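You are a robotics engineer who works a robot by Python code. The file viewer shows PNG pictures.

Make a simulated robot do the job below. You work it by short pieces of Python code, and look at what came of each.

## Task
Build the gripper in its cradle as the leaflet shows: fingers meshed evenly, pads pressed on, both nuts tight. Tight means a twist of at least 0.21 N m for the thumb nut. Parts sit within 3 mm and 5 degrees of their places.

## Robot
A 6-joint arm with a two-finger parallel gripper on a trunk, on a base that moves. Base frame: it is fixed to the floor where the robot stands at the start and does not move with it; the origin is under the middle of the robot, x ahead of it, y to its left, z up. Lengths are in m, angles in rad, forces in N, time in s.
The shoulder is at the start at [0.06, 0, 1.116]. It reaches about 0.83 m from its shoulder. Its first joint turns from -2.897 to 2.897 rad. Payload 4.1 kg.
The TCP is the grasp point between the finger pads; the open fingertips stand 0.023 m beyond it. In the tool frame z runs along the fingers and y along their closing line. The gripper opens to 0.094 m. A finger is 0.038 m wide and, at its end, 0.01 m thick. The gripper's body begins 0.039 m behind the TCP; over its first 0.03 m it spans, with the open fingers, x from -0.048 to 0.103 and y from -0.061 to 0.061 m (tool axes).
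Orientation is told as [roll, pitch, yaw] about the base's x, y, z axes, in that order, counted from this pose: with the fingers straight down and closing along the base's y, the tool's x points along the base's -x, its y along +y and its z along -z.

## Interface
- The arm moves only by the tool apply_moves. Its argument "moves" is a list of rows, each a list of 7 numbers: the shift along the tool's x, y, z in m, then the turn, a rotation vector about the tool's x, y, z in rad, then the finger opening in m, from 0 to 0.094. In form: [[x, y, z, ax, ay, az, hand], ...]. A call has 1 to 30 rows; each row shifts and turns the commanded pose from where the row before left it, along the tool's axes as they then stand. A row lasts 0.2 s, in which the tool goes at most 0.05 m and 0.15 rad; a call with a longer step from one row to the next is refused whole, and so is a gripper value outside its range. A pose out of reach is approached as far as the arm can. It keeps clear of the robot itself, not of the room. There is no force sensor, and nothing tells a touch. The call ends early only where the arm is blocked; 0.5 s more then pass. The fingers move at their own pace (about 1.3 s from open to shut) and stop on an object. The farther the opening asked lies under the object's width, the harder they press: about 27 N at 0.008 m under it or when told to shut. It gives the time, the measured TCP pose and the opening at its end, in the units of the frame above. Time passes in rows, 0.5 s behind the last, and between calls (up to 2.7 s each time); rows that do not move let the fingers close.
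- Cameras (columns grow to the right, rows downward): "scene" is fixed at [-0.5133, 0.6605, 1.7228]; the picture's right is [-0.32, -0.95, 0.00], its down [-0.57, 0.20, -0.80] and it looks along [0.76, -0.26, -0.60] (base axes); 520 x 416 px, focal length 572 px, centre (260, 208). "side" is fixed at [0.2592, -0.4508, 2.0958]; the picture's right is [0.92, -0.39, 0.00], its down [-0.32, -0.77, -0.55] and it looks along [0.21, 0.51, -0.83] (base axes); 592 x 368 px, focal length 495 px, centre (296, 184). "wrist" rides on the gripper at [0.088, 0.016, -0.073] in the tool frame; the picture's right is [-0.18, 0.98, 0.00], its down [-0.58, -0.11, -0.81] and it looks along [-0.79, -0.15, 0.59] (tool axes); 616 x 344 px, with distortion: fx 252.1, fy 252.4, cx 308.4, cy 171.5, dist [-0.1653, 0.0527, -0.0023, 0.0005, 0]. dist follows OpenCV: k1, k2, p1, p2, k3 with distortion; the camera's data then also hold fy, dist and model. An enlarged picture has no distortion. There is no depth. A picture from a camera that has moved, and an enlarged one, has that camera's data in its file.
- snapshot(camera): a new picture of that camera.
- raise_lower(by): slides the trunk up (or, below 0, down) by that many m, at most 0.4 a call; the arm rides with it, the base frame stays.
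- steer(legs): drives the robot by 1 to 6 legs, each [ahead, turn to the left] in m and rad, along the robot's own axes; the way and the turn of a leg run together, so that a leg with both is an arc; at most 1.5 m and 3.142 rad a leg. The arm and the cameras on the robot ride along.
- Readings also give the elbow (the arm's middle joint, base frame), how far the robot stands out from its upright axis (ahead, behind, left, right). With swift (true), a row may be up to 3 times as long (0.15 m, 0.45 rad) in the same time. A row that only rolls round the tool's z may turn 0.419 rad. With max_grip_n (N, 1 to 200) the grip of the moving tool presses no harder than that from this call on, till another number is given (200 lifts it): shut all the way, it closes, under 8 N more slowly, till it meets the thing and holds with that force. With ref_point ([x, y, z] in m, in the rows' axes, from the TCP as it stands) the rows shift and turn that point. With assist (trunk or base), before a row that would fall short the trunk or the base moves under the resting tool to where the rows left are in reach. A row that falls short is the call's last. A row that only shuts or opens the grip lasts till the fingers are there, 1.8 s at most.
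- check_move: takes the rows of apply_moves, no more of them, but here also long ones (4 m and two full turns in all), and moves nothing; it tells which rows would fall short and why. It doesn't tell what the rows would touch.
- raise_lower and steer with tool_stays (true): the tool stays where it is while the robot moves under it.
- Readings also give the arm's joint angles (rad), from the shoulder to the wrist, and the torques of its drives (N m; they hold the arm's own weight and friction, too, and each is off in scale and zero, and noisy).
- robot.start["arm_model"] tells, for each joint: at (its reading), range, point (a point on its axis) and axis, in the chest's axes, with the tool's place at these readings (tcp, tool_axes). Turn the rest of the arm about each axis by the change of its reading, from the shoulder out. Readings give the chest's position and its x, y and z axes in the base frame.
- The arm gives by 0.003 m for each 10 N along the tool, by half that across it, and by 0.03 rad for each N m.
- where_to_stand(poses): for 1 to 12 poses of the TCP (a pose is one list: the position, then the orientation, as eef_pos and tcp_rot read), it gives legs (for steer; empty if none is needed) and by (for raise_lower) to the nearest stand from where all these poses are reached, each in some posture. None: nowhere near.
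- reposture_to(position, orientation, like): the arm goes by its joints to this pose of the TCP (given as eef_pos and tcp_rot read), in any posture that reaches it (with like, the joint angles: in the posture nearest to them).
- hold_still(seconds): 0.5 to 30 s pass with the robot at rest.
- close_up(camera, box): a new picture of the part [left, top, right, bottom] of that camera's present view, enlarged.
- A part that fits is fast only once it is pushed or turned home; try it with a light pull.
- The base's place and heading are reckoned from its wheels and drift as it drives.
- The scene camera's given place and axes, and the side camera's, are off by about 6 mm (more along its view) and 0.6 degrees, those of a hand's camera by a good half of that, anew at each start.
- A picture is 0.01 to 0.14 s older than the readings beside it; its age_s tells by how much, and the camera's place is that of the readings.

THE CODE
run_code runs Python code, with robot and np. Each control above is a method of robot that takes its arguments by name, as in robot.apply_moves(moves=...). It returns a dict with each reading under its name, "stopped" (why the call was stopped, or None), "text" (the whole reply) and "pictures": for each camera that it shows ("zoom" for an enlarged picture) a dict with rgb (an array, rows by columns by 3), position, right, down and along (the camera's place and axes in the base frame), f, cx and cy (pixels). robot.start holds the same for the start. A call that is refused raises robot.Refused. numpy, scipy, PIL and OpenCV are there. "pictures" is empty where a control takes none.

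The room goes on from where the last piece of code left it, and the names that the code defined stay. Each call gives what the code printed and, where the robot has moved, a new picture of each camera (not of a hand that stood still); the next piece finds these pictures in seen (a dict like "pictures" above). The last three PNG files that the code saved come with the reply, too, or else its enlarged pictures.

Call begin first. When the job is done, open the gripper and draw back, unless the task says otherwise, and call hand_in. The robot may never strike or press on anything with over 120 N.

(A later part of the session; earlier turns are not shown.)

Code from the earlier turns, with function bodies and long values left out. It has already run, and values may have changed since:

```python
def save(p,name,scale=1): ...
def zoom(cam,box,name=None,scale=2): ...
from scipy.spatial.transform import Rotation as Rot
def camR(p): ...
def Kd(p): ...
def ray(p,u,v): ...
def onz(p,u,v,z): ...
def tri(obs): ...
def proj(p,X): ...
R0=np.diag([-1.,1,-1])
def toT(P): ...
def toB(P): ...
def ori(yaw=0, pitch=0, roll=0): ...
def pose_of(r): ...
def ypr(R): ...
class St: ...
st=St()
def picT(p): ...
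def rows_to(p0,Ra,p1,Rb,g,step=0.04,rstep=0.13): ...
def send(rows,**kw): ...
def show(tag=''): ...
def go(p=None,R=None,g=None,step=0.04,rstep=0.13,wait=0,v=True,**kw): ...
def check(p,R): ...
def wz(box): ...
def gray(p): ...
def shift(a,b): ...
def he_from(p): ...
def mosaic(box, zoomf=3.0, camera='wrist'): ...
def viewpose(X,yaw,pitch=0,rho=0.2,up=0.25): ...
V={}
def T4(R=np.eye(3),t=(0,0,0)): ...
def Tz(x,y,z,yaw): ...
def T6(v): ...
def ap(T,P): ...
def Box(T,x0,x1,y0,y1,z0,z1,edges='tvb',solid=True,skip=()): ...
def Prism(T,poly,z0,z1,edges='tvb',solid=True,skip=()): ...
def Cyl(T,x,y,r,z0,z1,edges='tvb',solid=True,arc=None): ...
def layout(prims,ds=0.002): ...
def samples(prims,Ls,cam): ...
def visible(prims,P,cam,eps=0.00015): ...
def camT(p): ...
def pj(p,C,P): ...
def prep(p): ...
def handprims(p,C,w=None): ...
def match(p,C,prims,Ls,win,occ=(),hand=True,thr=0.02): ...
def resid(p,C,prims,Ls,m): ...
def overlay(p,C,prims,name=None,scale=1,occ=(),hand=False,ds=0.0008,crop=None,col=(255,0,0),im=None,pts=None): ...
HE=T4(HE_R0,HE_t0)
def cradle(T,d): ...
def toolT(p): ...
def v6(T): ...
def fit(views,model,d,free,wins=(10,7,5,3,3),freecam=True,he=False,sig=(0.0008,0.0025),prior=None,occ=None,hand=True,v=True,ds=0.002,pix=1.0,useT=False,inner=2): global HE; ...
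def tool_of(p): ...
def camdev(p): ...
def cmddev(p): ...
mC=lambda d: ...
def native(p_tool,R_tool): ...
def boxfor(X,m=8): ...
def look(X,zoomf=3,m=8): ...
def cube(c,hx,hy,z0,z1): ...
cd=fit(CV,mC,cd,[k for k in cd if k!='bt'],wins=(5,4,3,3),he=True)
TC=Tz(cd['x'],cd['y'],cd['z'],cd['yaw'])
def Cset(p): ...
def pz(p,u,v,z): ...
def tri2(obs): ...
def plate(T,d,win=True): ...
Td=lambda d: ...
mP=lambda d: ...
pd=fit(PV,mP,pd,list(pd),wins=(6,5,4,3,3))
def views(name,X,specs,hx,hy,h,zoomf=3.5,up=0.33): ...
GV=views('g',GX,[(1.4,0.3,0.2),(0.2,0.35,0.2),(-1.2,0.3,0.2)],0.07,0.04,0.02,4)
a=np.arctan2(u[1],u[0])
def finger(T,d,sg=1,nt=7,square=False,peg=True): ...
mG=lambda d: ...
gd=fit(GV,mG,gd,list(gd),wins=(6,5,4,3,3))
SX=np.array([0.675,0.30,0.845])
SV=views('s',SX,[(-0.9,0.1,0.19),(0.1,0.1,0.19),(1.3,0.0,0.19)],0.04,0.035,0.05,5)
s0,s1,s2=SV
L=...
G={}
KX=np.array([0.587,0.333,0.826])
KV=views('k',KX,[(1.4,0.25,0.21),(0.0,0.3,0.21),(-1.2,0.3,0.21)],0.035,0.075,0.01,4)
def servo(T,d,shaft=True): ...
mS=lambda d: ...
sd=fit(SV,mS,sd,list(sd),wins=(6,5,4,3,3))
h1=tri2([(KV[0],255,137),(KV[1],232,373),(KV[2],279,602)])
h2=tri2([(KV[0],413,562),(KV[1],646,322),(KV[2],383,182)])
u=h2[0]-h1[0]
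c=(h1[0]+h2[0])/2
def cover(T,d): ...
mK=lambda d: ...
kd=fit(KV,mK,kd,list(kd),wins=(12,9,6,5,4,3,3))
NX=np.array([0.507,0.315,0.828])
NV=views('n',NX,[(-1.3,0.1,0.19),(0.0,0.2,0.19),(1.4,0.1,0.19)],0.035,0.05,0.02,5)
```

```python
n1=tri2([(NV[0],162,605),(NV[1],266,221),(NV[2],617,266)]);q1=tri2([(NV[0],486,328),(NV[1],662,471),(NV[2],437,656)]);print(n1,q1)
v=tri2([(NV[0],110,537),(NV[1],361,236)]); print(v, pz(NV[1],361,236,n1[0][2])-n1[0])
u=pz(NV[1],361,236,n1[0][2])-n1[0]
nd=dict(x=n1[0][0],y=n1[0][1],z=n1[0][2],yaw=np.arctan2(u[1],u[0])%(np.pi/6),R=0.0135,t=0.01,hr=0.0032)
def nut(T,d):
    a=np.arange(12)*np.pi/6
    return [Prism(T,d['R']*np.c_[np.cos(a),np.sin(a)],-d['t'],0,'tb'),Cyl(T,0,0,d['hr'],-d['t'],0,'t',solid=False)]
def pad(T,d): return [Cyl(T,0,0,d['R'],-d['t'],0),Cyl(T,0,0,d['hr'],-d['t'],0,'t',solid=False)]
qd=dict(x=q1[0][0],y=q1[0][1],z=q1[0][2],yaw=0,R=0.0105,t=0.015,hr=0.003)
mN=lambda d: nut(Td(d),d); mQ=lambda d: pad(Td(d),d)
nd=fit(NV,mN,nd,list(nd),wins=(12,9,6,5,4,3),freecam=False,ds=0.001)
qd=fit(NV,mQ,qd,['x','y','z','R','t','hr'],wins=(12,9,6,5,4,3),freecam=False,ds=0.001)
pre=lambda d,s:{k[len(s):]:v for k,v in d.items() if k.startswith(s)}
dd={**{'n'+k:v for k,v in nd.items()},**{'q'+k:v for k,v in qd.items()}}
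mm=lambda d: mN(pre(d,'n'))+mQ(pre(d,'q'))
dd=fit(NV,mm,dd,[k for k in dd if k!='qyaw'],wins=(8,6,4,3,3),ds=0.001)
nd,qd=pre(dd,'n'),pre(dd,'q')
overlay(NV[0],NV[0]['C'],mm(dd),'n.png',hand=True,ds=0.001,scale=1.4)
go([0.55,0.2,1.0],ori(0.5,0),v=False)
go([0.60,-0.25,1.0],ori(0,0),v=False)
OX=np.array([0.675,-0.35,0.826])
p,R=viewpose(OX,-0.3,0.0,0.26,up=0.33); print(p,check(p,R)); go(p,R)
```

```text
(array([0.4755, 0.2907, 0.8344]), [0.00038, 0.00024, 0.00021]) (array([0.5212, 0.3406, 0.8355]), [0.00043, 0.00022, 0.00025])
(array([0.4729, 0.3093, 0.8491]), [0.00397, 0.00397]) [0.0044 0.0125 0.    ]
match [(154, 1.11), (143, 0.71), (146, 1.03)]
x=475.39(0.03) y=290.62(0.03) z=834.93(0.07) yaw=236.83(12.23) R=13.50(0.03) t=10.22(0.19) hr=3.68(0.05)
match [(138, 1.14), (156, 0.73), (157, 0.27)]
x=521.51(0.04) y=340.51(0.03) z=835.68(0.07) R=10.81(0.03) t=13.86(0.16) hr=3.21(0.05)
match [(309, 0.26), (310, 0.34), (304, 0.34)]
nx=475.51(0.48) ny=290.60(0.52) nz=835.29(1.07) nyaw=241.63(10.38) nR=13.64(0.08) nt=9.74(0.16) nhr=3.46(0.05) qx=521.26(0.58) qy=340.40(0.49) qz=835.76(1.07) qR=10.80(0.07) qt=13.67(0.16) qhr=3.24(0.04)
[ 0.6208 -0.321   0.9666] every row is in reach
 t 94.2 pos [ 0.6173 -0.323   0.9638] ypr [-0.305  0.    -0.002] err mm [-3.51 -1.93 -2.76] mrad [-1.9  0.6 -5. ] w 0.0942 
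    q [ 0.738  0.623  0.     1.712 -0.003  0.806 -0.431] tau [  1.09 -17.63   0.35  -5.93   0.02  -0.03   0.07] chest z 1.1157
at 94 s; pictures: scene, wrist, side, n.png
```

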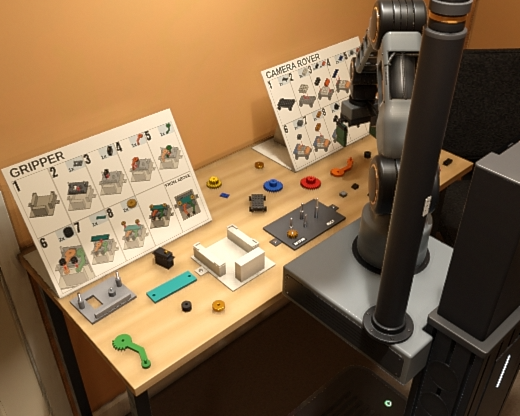

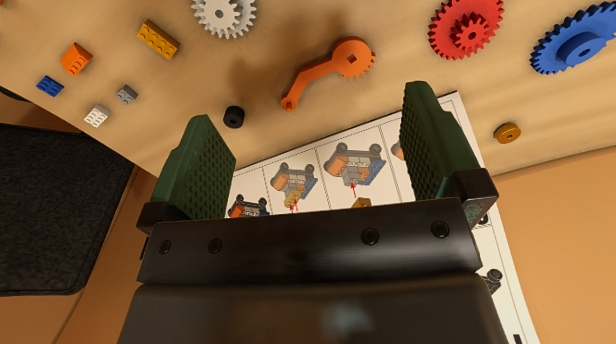

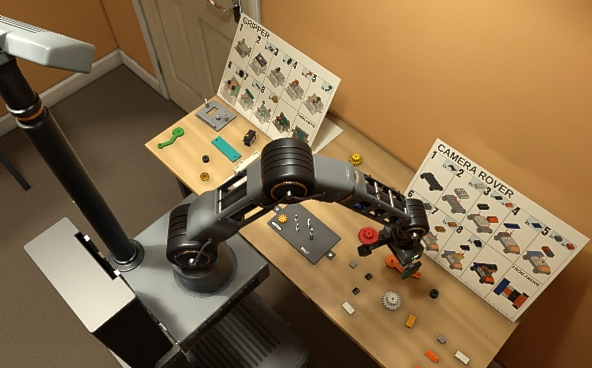

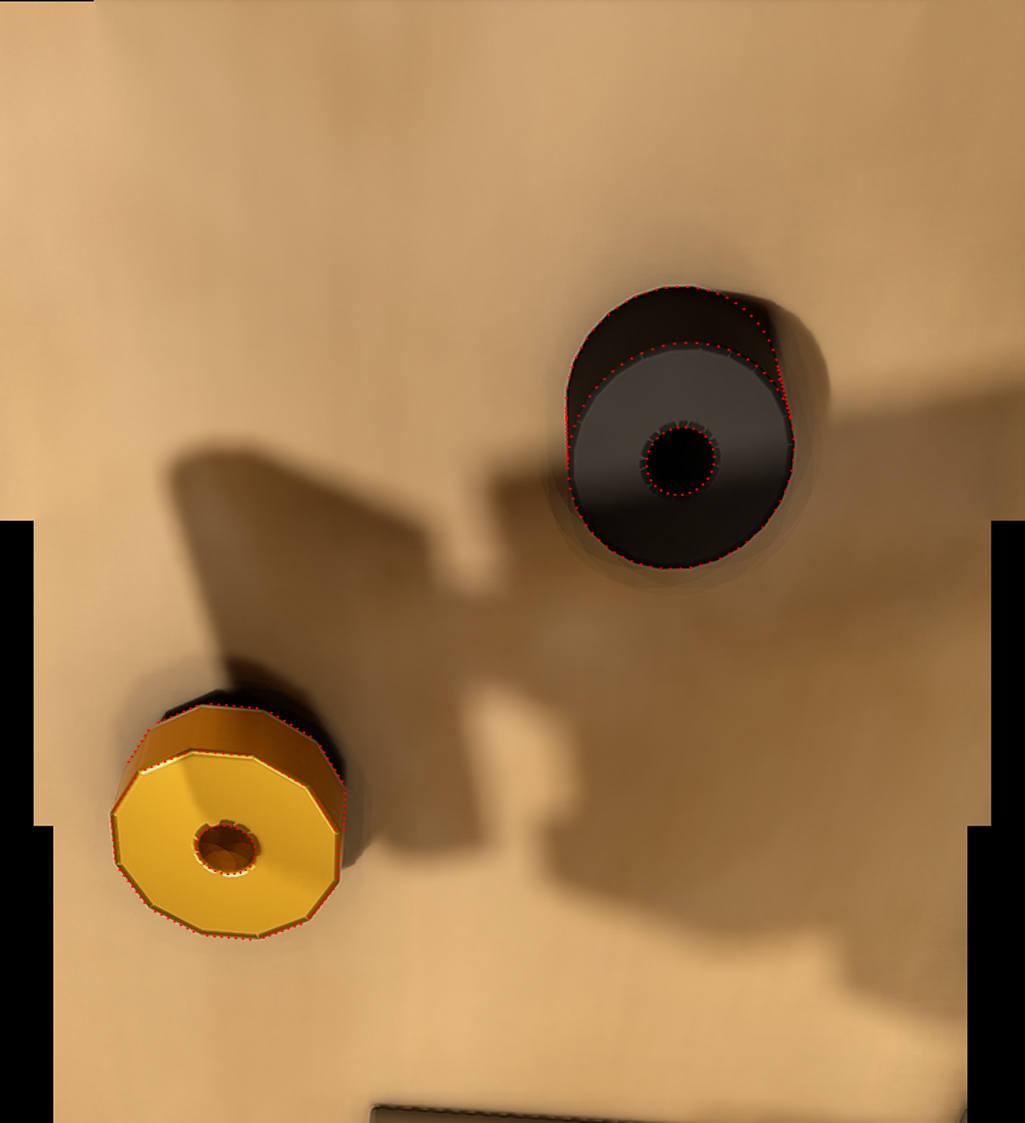

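```python
def npz(u,v,z,p=None):
    p=picT(seen['wrist']) if p is None else p
    return onz(p,u,v,z)
print(npz(353,58,0.828),npz(289,104,0.828),npz(234,120,0.835),npz(509,135,0.835),npz(457,91,0.821),npz(226,12,0.835),npz(158,38,0.83))
OX=np.array([0.68,-0.37,0.826])
OV=views('o',OX,[(-1.2,0.1,0.22),(-0.2,0.05,0.22),(1.1,0.1,0.22)],0.035,0.09,0.02,4)
```

```text
[ 0.6581 -0.3003  0.828 ] [ 0.6761 -0.3775  0.828 ] [ 0.6611 -0.4376  0.835 ] [ 0.8302 -0.1575  0.835 ] [ 0.7449 -0.213   0.821 ] [ 0.5717 -0.3702  0.835 ] [ 0.5574 -0.4375  0.83  ]
o 0 [ 0.6773 -0.3427  0.9372] (739, 664, 3)
o 1 [ 0.6501 -0.3564  0.9358] (642, 1026, 3)
o 2 [ 0.6614 -0.3902  0.9372] (737, 937, 3)
at 101 s; pictures: scene, wrist, side, a.png, b.png, c.png
```

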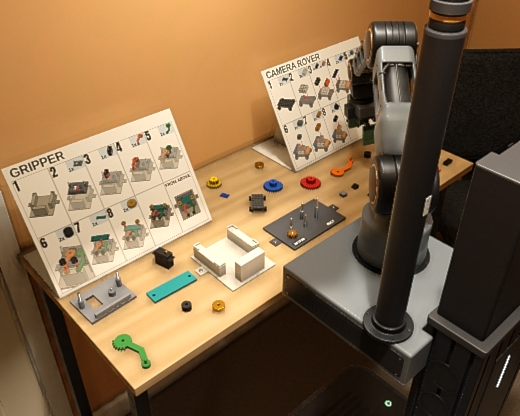

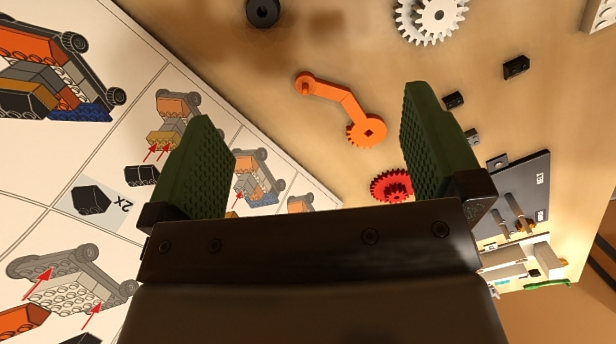

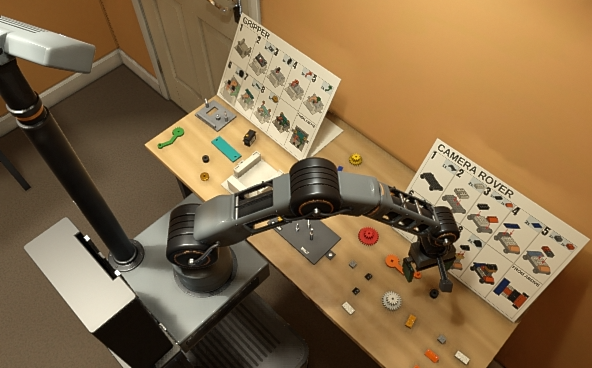

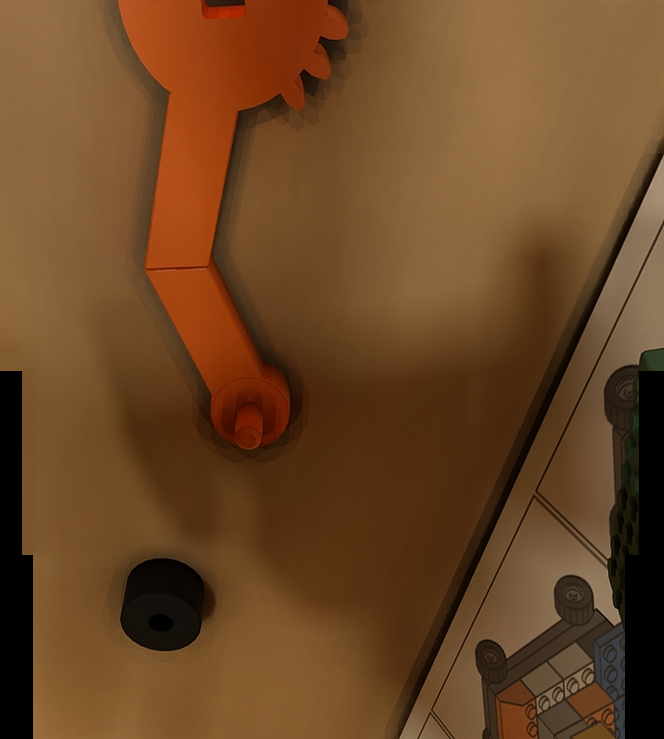

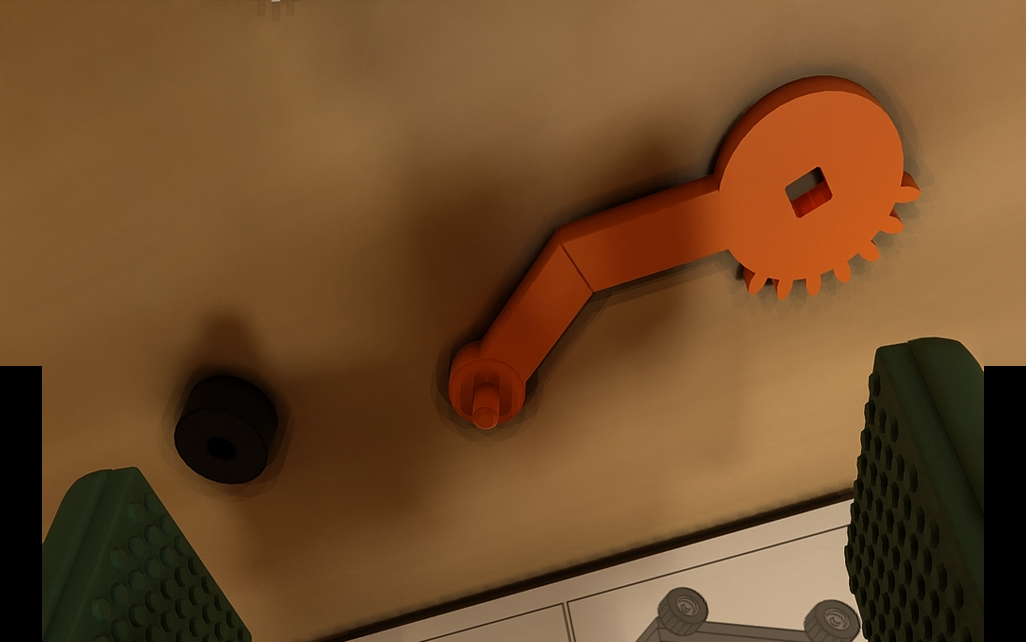

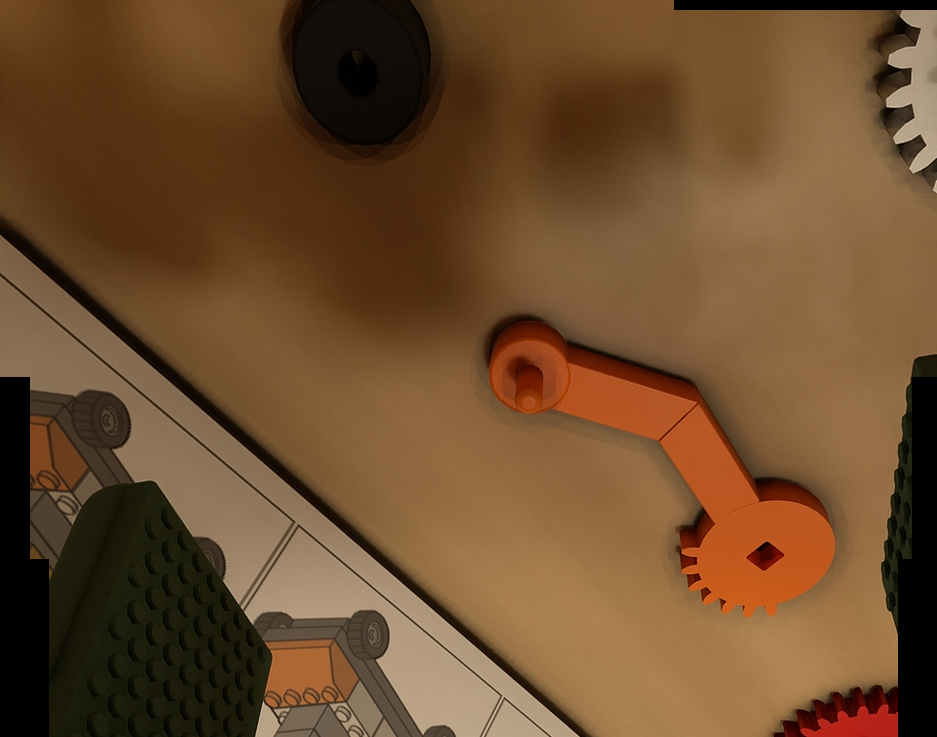

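```python
h=tri2([(OV[1],809,192),(OV[2],765,556)]); tp=tri2([(OV[0],250,410),(OV[1],487,393),(OV[2],529,373)]); q2=tri2([(OV[0],160,622),(OV[1],221,448),(OV[2],358,73)]); print(h,tp,q2)
u=h[0]-tp[0]
od=dict(gd,x=h[0][0],y=h[0][1],z=h[0][2],yaw=np.arctan2(u[1],u[0]),a0=np.radians(36),hr=0.0038,sa=0.0)
mO=lambda d: finger(Td(d),d,sg=-1,square=True)
qd2=dict(qd,x=q2[0][0],y=q2[0][1],z=q2[0][2])
dd={**{'o'+k:v for k,v in od.items()},**{'q'+k:v for k,v in qd2.items()}}
mm=lambda d: mO(pre(d,'o'))+mQ(pre(d,'q'))
dd=fit(OV,mm,dd,['ox','oy','oz','oyaw','qx','qy','qz'],wins=(10,8,6,4),ds=0.0015)
dd=fit(OV,mm,dd,['ox','oy','oz','oyaw','qx','qy','qz','oa0','ohr','osa','ot','oL'],wins=(5,4,3,3),ds=0.001)
od,qd2=pre(dd,'o'),pre(dd,'q'); print(np.degrees(od['a0']))
overlay(OV[1],OV[1]['C'],mm(dd),'a.png',hand=True,ds=0.001,scale=1.4)
go([0.62,-0.25,1.0],ori(0,0),v=False)
N2=np.array([0.832,-0.157,0.83])
p,R=viewpose(N2,-0.3,-0.15,0.25,up=0.15); print(p,check(p,R))
```

```text
(array([ 0.6568, -0.3015,  0.829 ]), [0.00014, 0.00014]) (array([ 0.6744, -0.3771,  0.8273]), [0.00049, 0.00076, 0.00044]) (array([ 0.6606, -0.4402,  0.8344]), [0.00034, 0.00043, 0.00016])
match [(370, 0.42), (521, 0.27), (496, 0.31)]
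ox=657.67(0.50) oy=-300.64(0.48) oz=826.10(0.49) oyaw=1793.88(1.65) qx=661.17(0.50) qy=-441.24(0.49) qz=832.41(0.52)
match [(538, 0.48), (712, 0.25), (680, 0.26)]
ox=657.58(0.49) oy=-300.75(0.48) oz=826.61(0.52) oyaw=1793.94(1.61) qx=661.04(0.50) qy=-440.97(0.50) qz=832.93(0.53) oa0=629.08(2.73) ohr=3.62(0.06) osa=1.79(24.67) ot=7.73(0.10) oL=78.36(0.10)
36.0437074882717
[ 0.7404 -0.1114  0.9208] every row is in reach
at 103 s; pictures: scene, wrist, side, a.png
```

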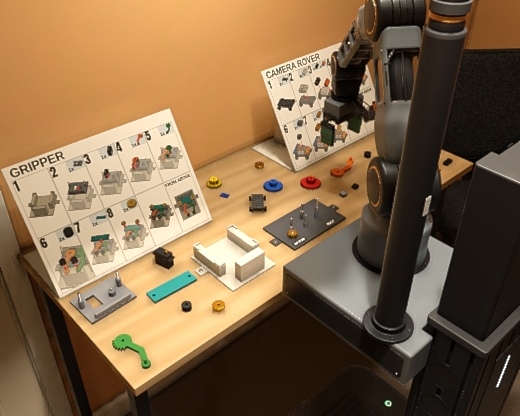

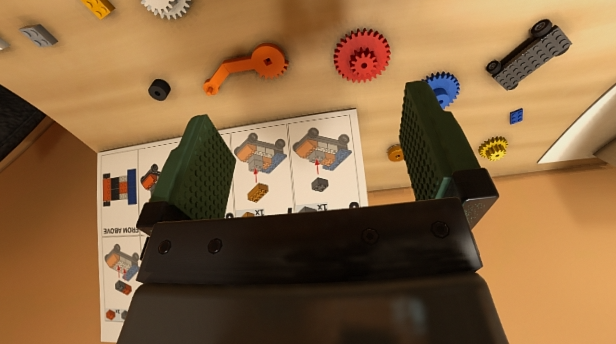

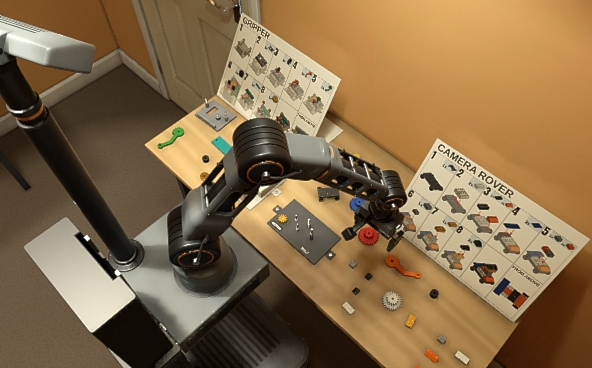

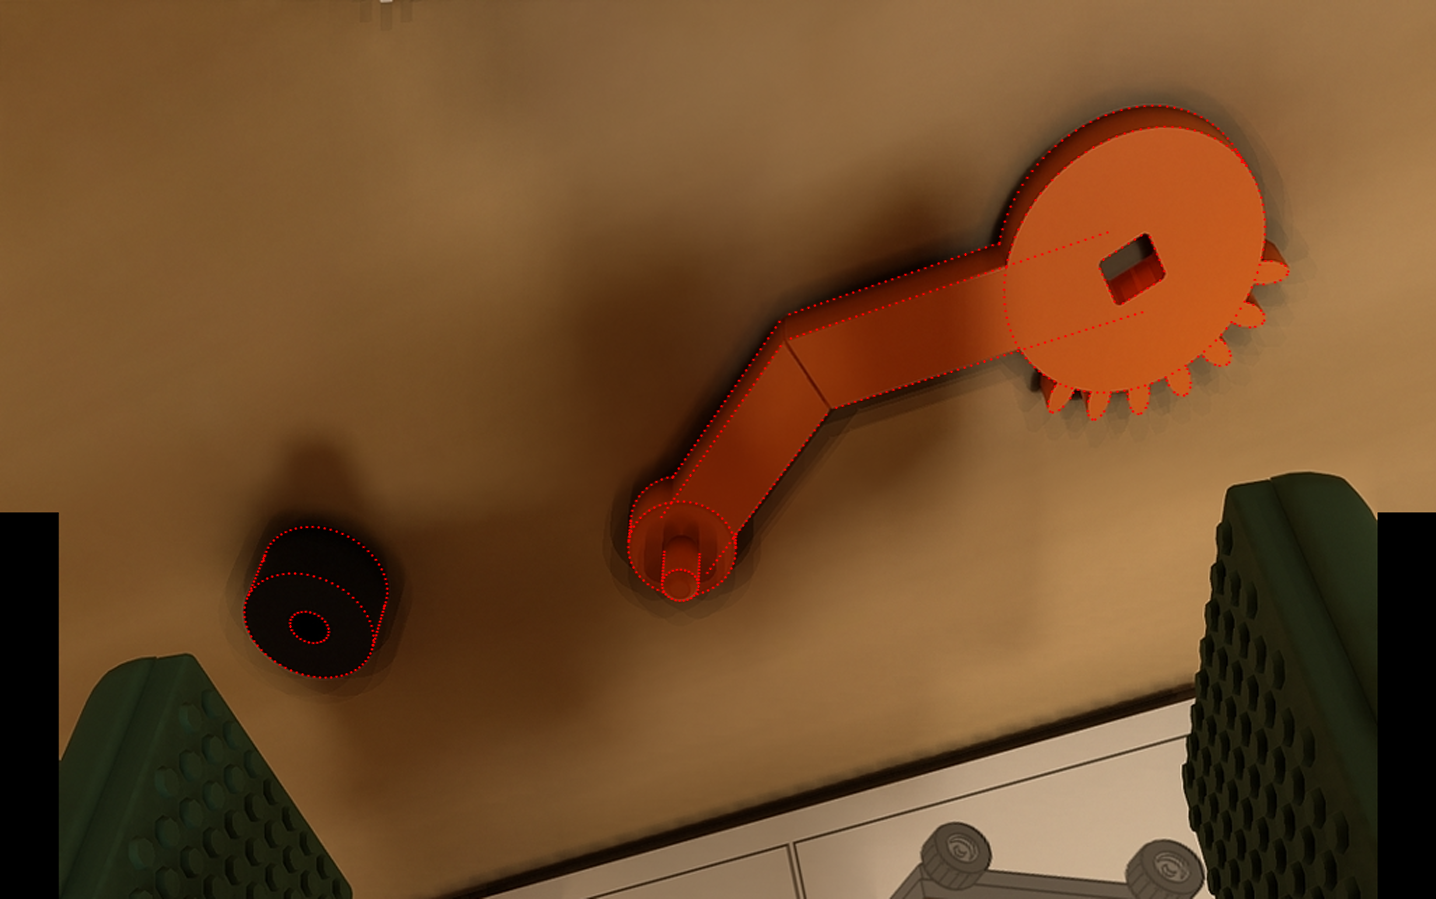

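```python
def tray(p,u,v):
    return HE[:3,3],HE[:3,:3]@np.array([(u-p['cx'])/p['f'],(v-p['cy'])/p['f'],1])
def on_y(p,u,v,y):
    o,r=tray(p,u,v); return o+r*(y-o[1])/r[1]
p=V['c0']
print(on_y(p,272,358,-0.047),on_y(p,357,483,-0.047),on_y(p,185,618,-0.047),on_y(p,821,268,0.047),on_y(p,797,420,0.047),on_y(p,925,530,0.047))
F={}
for i,g in enumerate((0.05,0.02,0.0)):
    go(g=g); F[g]=mosaic([200,70,410,240],4); save(F[g],'abc'[i]+'.png'); print(F[g]['w'])
```

```text
[ 0.0192 -0.047   0.021 ] [-0.017  -0.047   0.0209] [ 0.0176 -0.047  -0.0301] [0.0204 0.047  0.0197] [-0.0147  0.047   0.0207] [ 0.0198  0.047  -0.0295]
 t 104.1 pos [ 0.621  -0.2505  0.999 ] ypr [-0.006  0.001 -0.001] err mm [ 1.   -0.46 -1.  ] mrad [-1.  1. -6.] w 0.0506 
    q [ 0.609  0.445  0.     1.887 -0.003  0.81  -0.602] tau [  0.98 -14.77   0.18  -6.23  -0.09   0.03   0.07] chest z 1.1157
0.0506
 t 104.9 pos [ 0.621  -0.2505  0.9989] ypr [-0.006  0.001 -0.001] err mm [ 1.   -0.46 -1.1 ] mrad [-1.  1. -6.] w 0.0205 
    q [ 0.609  0.447  0.     1.887 -0.003  0.81  -0.602] tau [  0.77 -14.76   0.51  -6.03  -0.11   0.05   0.11] chest z 1.1157
0.0205
 t 105.7 pos [ 0.621  -0.2505  0.9989] ypr [-0.006  0.001 -0.001] err mm [ 1.   -0.46 -1.1 ] mrad [-1.  1. -6.] w 0.0 
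    q [ 0.609  0.447  0.     1.887 -0.003  0.81  -0.602] tau [  0.62 -14.99   0.46  -5.62  -0.09   0.06   0.05] chest z 1.1157
0.0
at 106 s; pictures: scene, wrist, side, a.png, b.png, c.png
```

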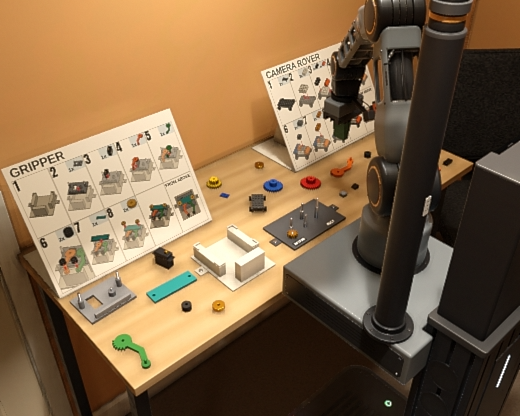

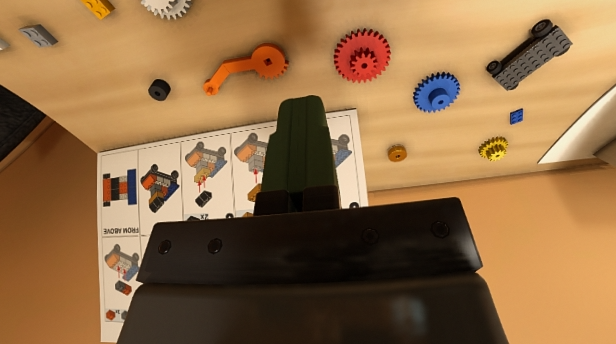

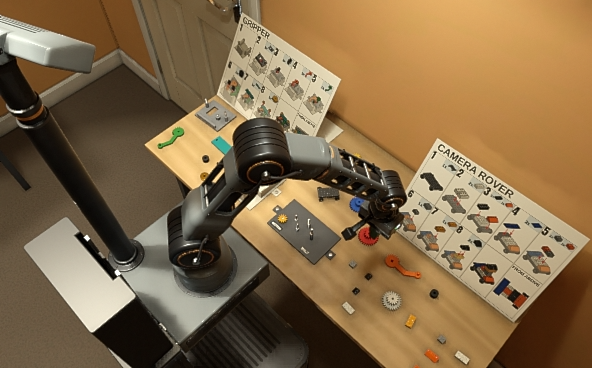

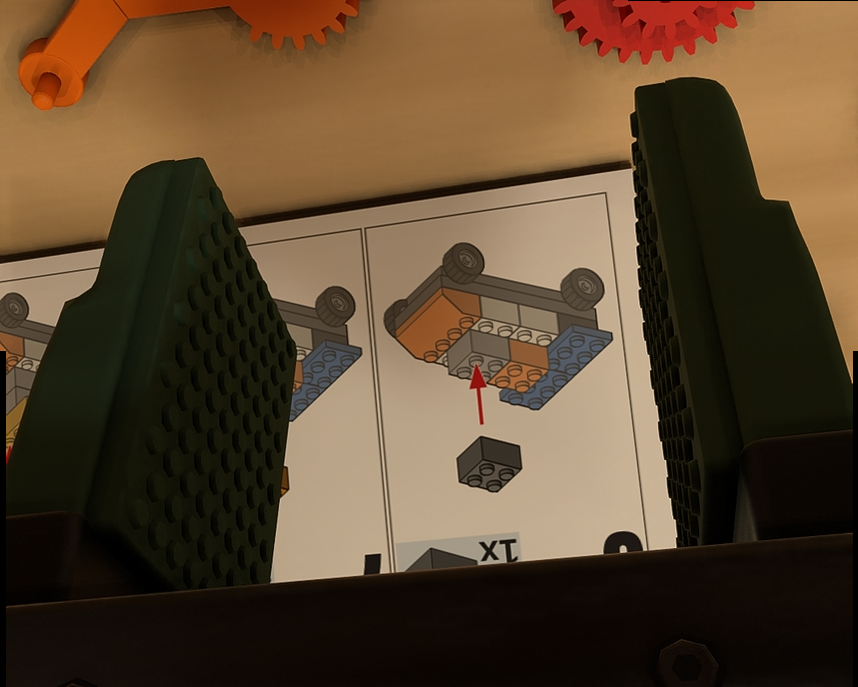

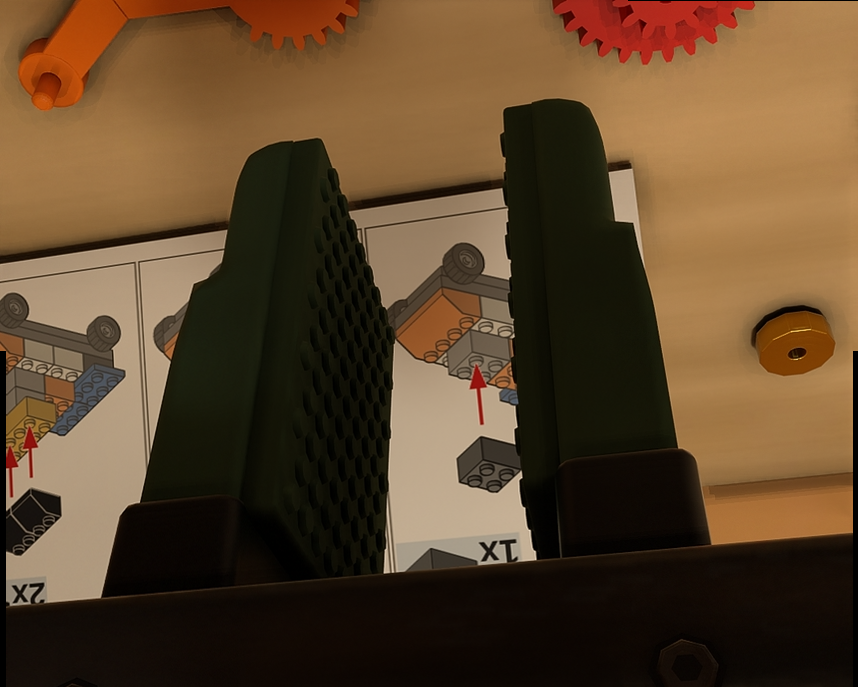

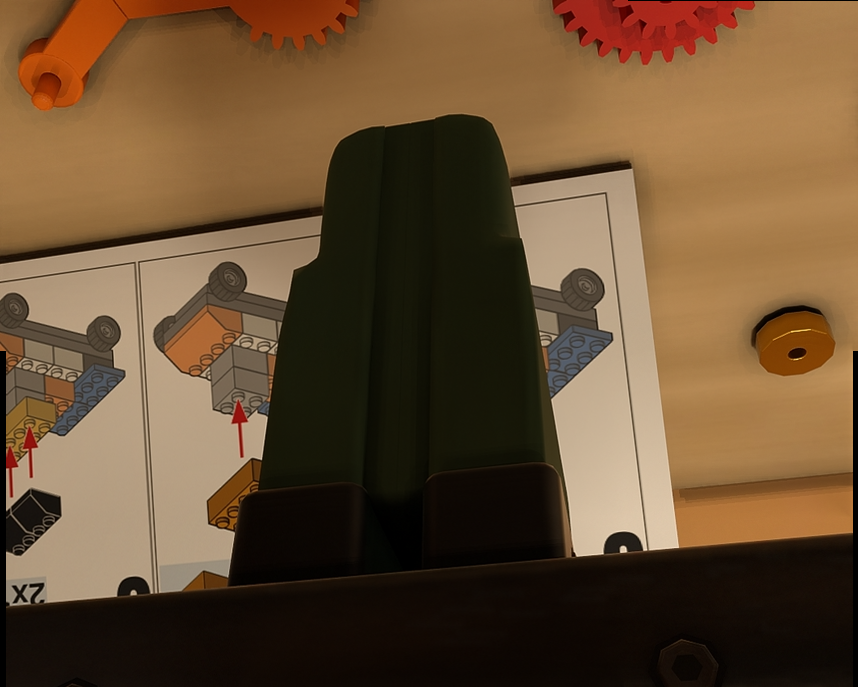

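```python
print('leaflet edge',pz(V['p0'],582,541,0.823),pz(V['p0'],140,497,0.823),pz(V['p1'],367,552,0.823))
def rerr(Ra,Rb): return Rot.from_matrix(Ra@Rb.T).as_rotvec()
def nudge(dp,dr=(0,0,0),**kw):
    kw.setdefault('v',False)
    return go(st.p+np.array(dp),Rot.from_rotvec(dr).as_matrix()@st.R,**kw)
def fine(p,R,tol=0.001,rtol=0.004,n=4,v=True,**kw):
    p=np.array(p,float); go(p,R,v=False,**kw)
    for i in range(n):
        mp,mR=pose_of(st.r); e=p-mp; er=rerr(R,mR)
        if np.abs(e).max()<tol and np.abs(er).max()<rtol: break
        nudge(e*0.85,er*0.7*(np.abs(er)>0.002))
    mp,mR=pose_of(st.r)
    if v: print('fine',i,'left',np.round((p-mp)*1e3,2),np.round(rerr(R,mR)*1e3,1),'cmd-off',np.round((st.p-p)*1e3,1))
go([0.58,0.1,1.02],ori(0.5,0),g=0.094,v=False)
Rp=ori(np.pi/2+pd['yaw'])
go([0.62,0.42,0.98],Rp,v=False)
print(check([pd['x'],pd['y'],0.845],Rp))
fine([pd['x'],pd['y'],0.885],Rp)
p=look(cube([pd['x'],pd['y']],0.05,0.06,0.82,0.87),3)
fit([p],mP,pd,[],wins=(10,6,4,3)); T=tool_of(p); print(T[:3,3]-[pd['x'],pd['y'],pd['z']],ypr(T[:3,:3]),camdev(p))
overlay(p,p['C'],mP(pd),'a.png',hand=True,ds=0.002)
```

```text
leaflet edge [0.7297 0.528  0.823 ] [0.7286 0.3793 0.823 ] [0.7291 0.5294 0.823 ]
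every row is in reach
fine 1 left [-0.01 -0.54  0.1 ] [ 2.1 -1.9 -0.5] cmd-off [-0.6  1.6  2.7]
match [(582, 0.49)]

[0.0008 0.0012 0.0556] [ 1.6226 -0.0008  0.0005] (array([-0.01,  0.32, -0.31]), array([ 2.4, -1.5,  0.7]))
at 113 s; pictures: scene, wrist, side, a.png
```

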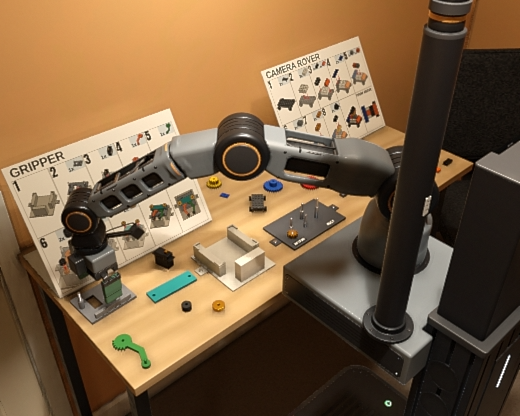

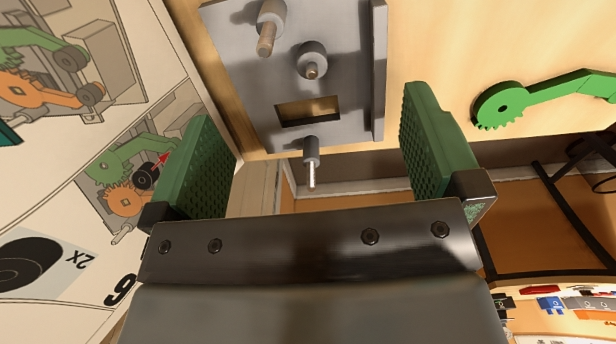

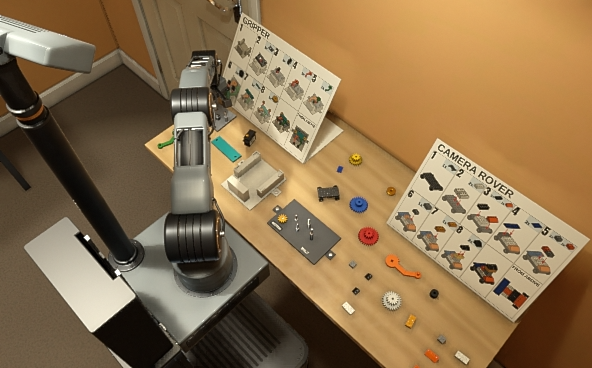

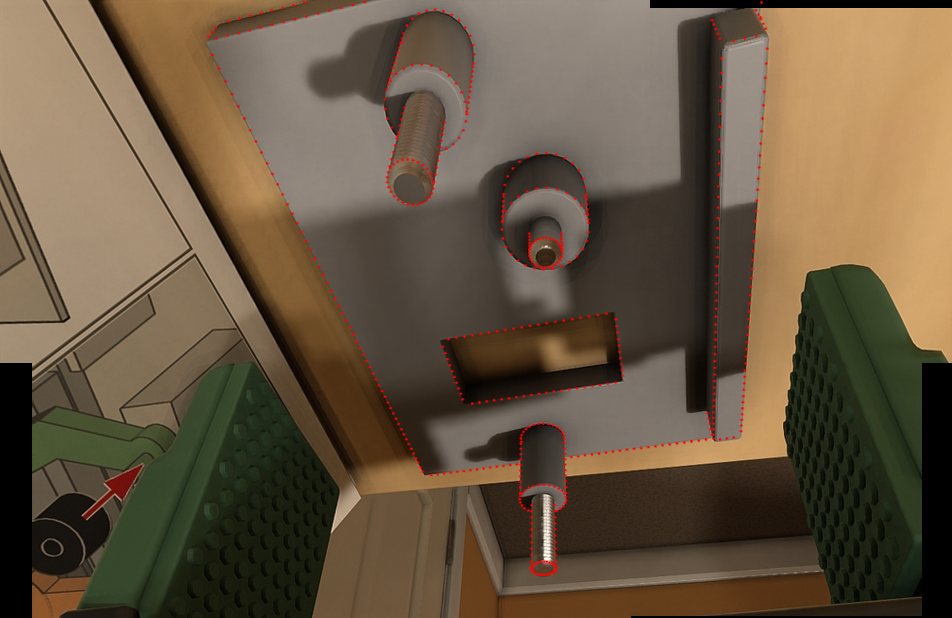

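```python
def vis_tool(prims,X,zoomf=3,name=None,wins=(10,6,4,3),occ=None):
    p=look(X,zoomf); fit([p],lambda d:prims,{},[],wins=wins,v=False,occ=occ)
    if name: overlay(p,p['C'],prims,name,hand=True,ds=0.002)
    st.pic=p
    return tool_of(p)
PBX=cube([pd['x'],pd['y']],0.05,0.06,0.82,0.87)
nudge([-0.0005,-0.001,-0.025],step=0.015); show()
T=vis_tool(mP(pd),PBX); e=np.array([pd['x'],pd['y'],0.8445])-T[:3,3]; print(e,ypr(T[:3,:3]))
assert abs(e[0])<0.002
nudge(e,step=0.008); show()
T=vis_tool(mP(pd),PBX,name='a.png'); e=np.array([pd['x'],pd['y'],0.8445])-T[:3,3]; print(e,ypr(T[:3,:3]))
```

```text
t 113.4 pos [0.6645 0.4589 0.8599] ypr [1.622 0.002 0.002] err mm [ 2.54 -1.04 -2.82] mrad [-5.6  1.9 -5.1] w 0.0934 
    q [-0.852  1.229  0.     0.904  0.002  1.011 -0.771] tau [  1.   -23.05   0.23  -6.54  -0.1    0.04   0.06] chest z 1.1157
[-0.0009 -0.0003 -0.0154] [ 1.6225 -0.0012  0.0008]
 t 114.2 pos [0.663  0.4594 0.8458] ypr [1.624 0.    0.001] err mm [ 1.94 -0.19 -1.51] mrad [-3.6  1.  -3.1] w 0.0934 
    q [-0.853  1.258  0.     0.895  0.002  0.99  -0.77 ] tau [  0.52 -22.78   0.51  -6.8   -0.09   0.09   0.09] chest z 1.1157
[ 0.0008 -0.0005 -0.0007] [ 1.6225 -0.0007  0.0006]
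at 114 s; pictures: scene, wrist, side, a.png
```

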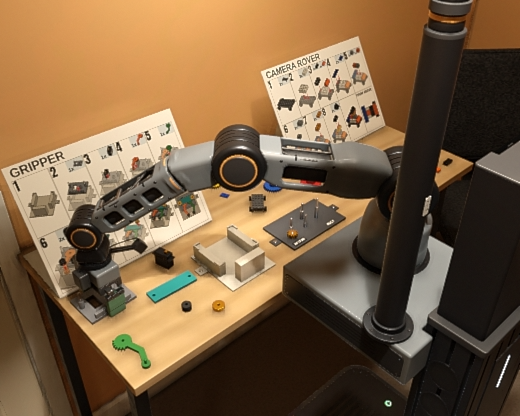

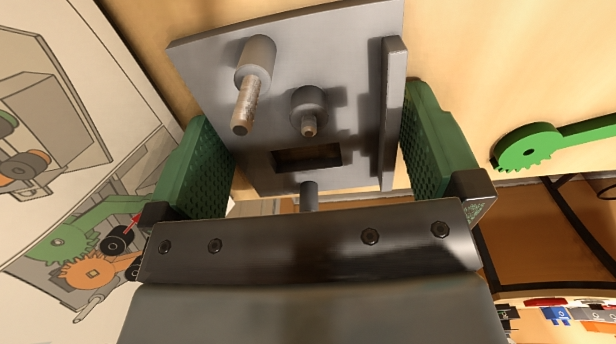

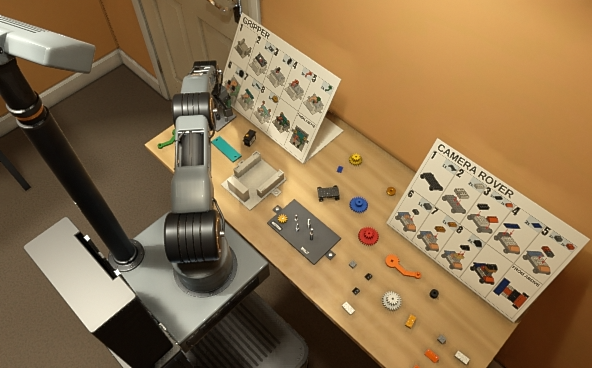

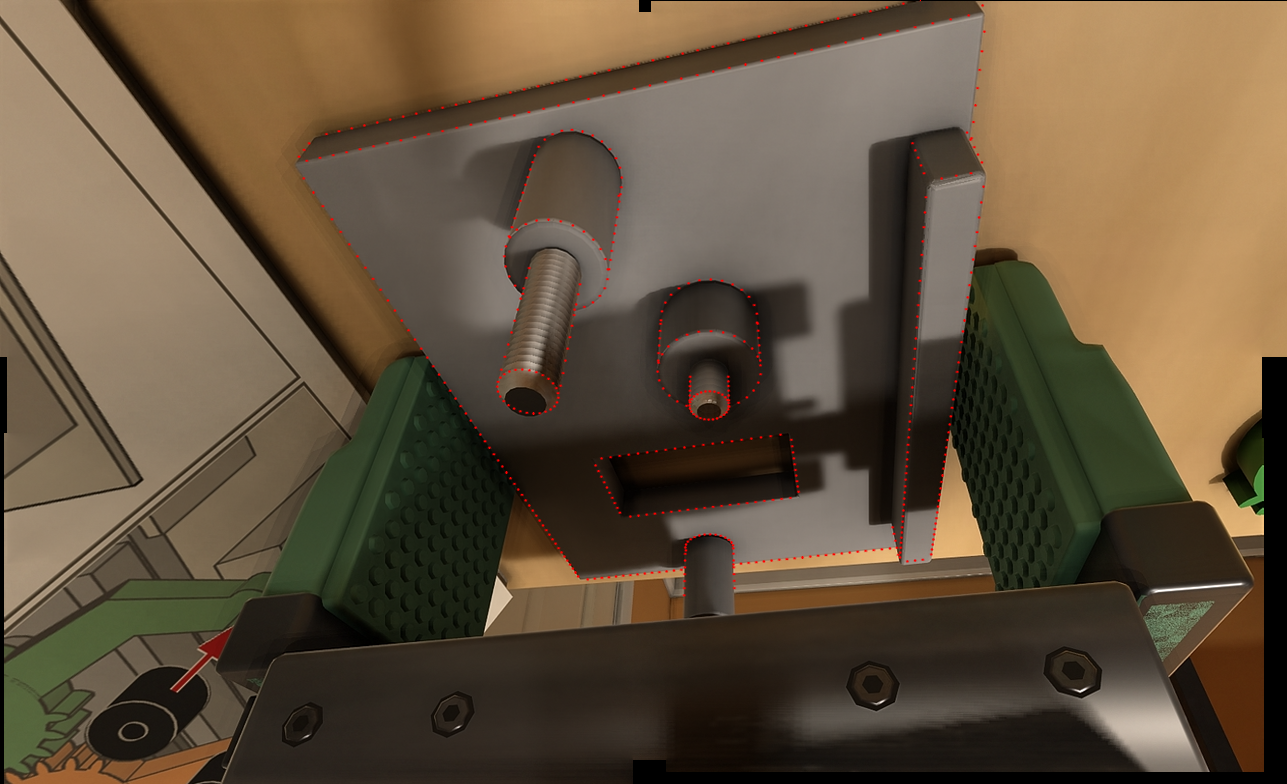

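```python
nudge([0.0005,0,-0.0012]); go(g=0.075); go(wait=2)
nudge([0,0,0.006]); show()
nudge([-0.01,0,0.05],step=0.02); show()
def held_d(Th): 
    return dict(zip(('hx','hy','hz','ha','hb','hc'),np.zeros(6)))
def hT(Th,d): return Th@T6(np.array([d[k] for k in ('hx','hy','hz','ha','hb','hc')]))
def fit_held(p,Th,fn,wins=(14,10,6,4,3),prior=None,name=None,ds=0.0015,hand=True,scale=1):
    # Th: part in the tool frame; fn(T) gives its edges
    q=dict(p); q['C']=HE.copy()
    pr=dict(hx=0.005,hy=0.005,hz=0.005,ha=0.03,hb=0.03,hc=0.03); pr.update(prior or {})
    d=fit([q],lambda d: fn(hT(Th,d)),held_d(Th),list(held_d(Th)),wins=wins,freecam=False,prior=pr,ds=ds,hand=hand)
    Th=hT(Th,d); print('in hand',Th[:3,3]*1e3,'ypr',Rot.from_matrix(R0@Th[:3,:3]).as_euler('xyz')[::-1])
    if name: overlay(q,q['C'],fn(Th),name,hand=hand,ds=0.0015,scale=scale)
    return Th
Th=np.linalg.inv(T)@Td(pd); Th[2,3]-=0.001; Th[1,3]=0; print(Th)
p=mosaic([160,0,450,215],3)
Th=fit_held(p,Th,lambda T:plate(T,pd),name='a.png')
```

```text
t 115.5 pos [0.6637 0.4595 0.8437] ypr [1.62  0.001 0.002] err mm [ 2.11 -0.16 -2.41] mrad [-4.6  1.9 -7.1] w 0.0884 
    q [-0.852  1.262  0.     0.892  0.002  0.99  -0.771] tau [  0.6  -21.99   0.62  -7.    -0.13   0.17   0.06] chest z 1.1157
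 t 116.2 pos [0.6636 0.4594 0.8437] ypr [1.62  0.001 0.002] err mm [ 2.07 -0.25 -2.41] mrad [-4.6  1.9 -7.1] w 0.0883 
    q [-0.852  1.262  0.     0.892  0.002  0.99  -0.771] tau [  1.1  -22.54   0.22  -6.82   0.01   0.07   0.  ] chest z 1.1157
 t 117.0 pos [0.6633 0.4584 0.8504] ypr [1.62  0.001 0.002] err mm [ 1.76 -1.21 -1.71] mrad [-4.6  1.9 -7.1] w 0.0883 
    q [-0.853  1.25   0.     0.899  0.002  0.995 -0.771] tau [  0.74 -23.38   0.39  -6.73  -0.09   0.14   0.07] chest z 1.1157
 t 118.0 pos [0.6533 0.458  0.8995] ypr [1.62  0.001 0.002] err mm [ 1.75 -1.67 -2.61] mrad [-4.6  1.9 -7.1] w 0.0883 
    q [-0.866  1.117  0.     0.998  0.002  1.028 -0.759] tau [  0.4  -22.21   0.33  -7.53  -0.01   0.13   0.12] chest z 1.1157
[[ 0.     -1.     -0.0007  0.0006]
 [-1.     -0.      0.0006  0.    ]
 [-0.0006  0.0007 -1.      0.016 ]
 [ 0.      0.      0.      1.    ]]
match [(687, 0.7)]
hx=-0.22(0.03) hy=0.41(0.04) hz=0.20(0.05) ha=-1.74(0.89) hb=1.36(1.03) hc=0.29(0.63)
in hand [ 0.1702  0.2174 15.7857] ypr [-1.5705  0.0008 -0.0024]
at 118 s; pictures: scene, wrist, side, a.png
```

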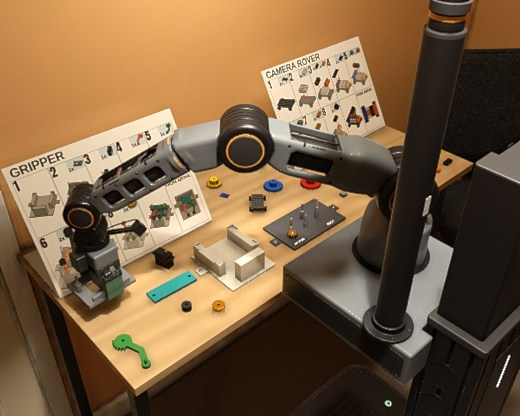

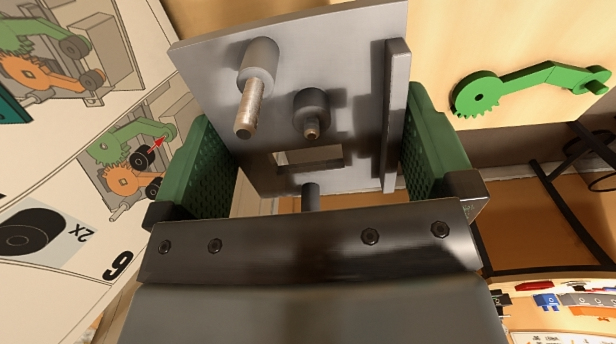

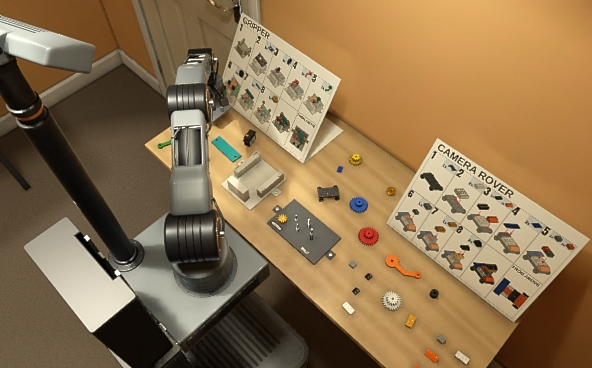

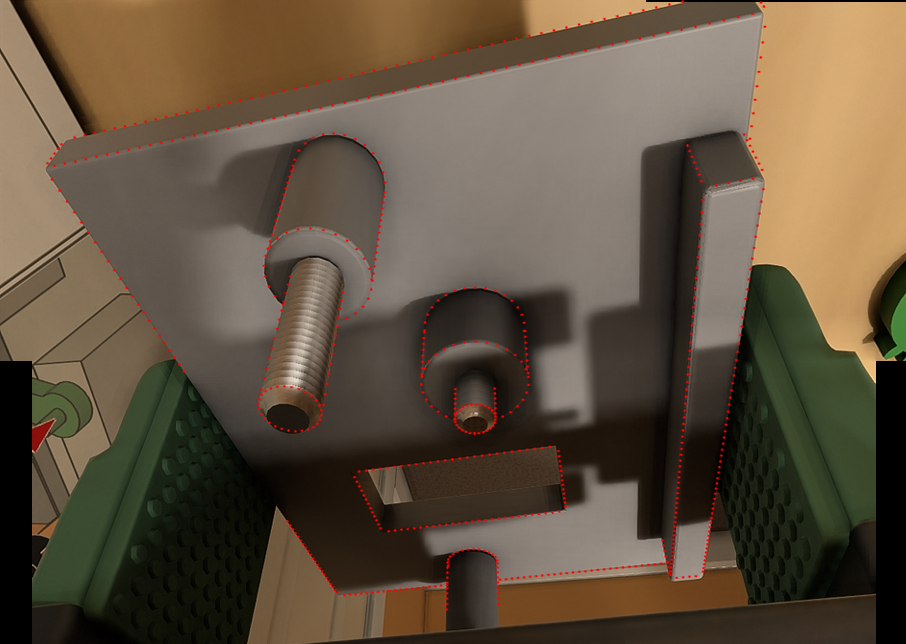

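```python
def tool_for(Tpart,Th):
    T=Tpart@np.linalg.inv(Th); return T[:3,3],T[:3,:3]
def rel(prims,held,Th,X,zoomf=3,name=None,wins=(10,6,4,3),scale=1,box=None,ds=0.002):
    p=look(X,zoomf) if box is None else mosaic(box,zoomf)
    fit([p],lambda d:prims,{},[],wins=wins,v=True,occ=lambda p: held(tool_of(p)@Th),ds=ds)
    st.pic=p; T=tool_of(p)@Th
    if name:
        im=overlay(p,p['C'],prims,None,occ=held(T),hand=True,ds=0.002,scale=scale)
        overlay(p,p['C'],held(T),name,occ=prims,hand=True,ds=0.002,im=im,col=(0,255,255),scale=scale)
    return T
def err(Tdes,T):
    e=Tdes[:3,3]-T[:3,3]; er=rerr(Tdes[:3,:3],T[:3,:3]); print('to go mm',np.round(e*1e3,2),'mrad',np.round(er*1e3,1)); return e,er
Tpl=TC@Tz(0,0,cd['wz']+0.0078,0)
go([0.62,0.44,0.95],v=False,step=0.025)
p_,R_=tool_for(Tz(0,0,0.03,0)@Tpl,Th)
go([p_[0],p_[1],0.95],R_,step=0.025,v=False)
fine(p_,R_,step=0.02)
hp=lambda T: plate(T,pd)
T=rel(mC(cd),hp,Th,None,name='a.png',box=[130,0,490,215])
err(Tpl,T); print(camdev(st.pic))
```

```text
fine 3 left [-0.64 -1.07  0.27] [ 2.4  4.2 -3.3] cmd-off [-0.6  1.1  0.6]
match [(89, 0.2)]

to go mm [ -0.28  -0.69 -29.03] mrad [2.  5.5 0.1]
(array([ 0.21, -0.34, -0.17]), array([-0.2,  0.5, -1.8]))
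at 125 s; pictures: scene, wrist, side, a.png
```

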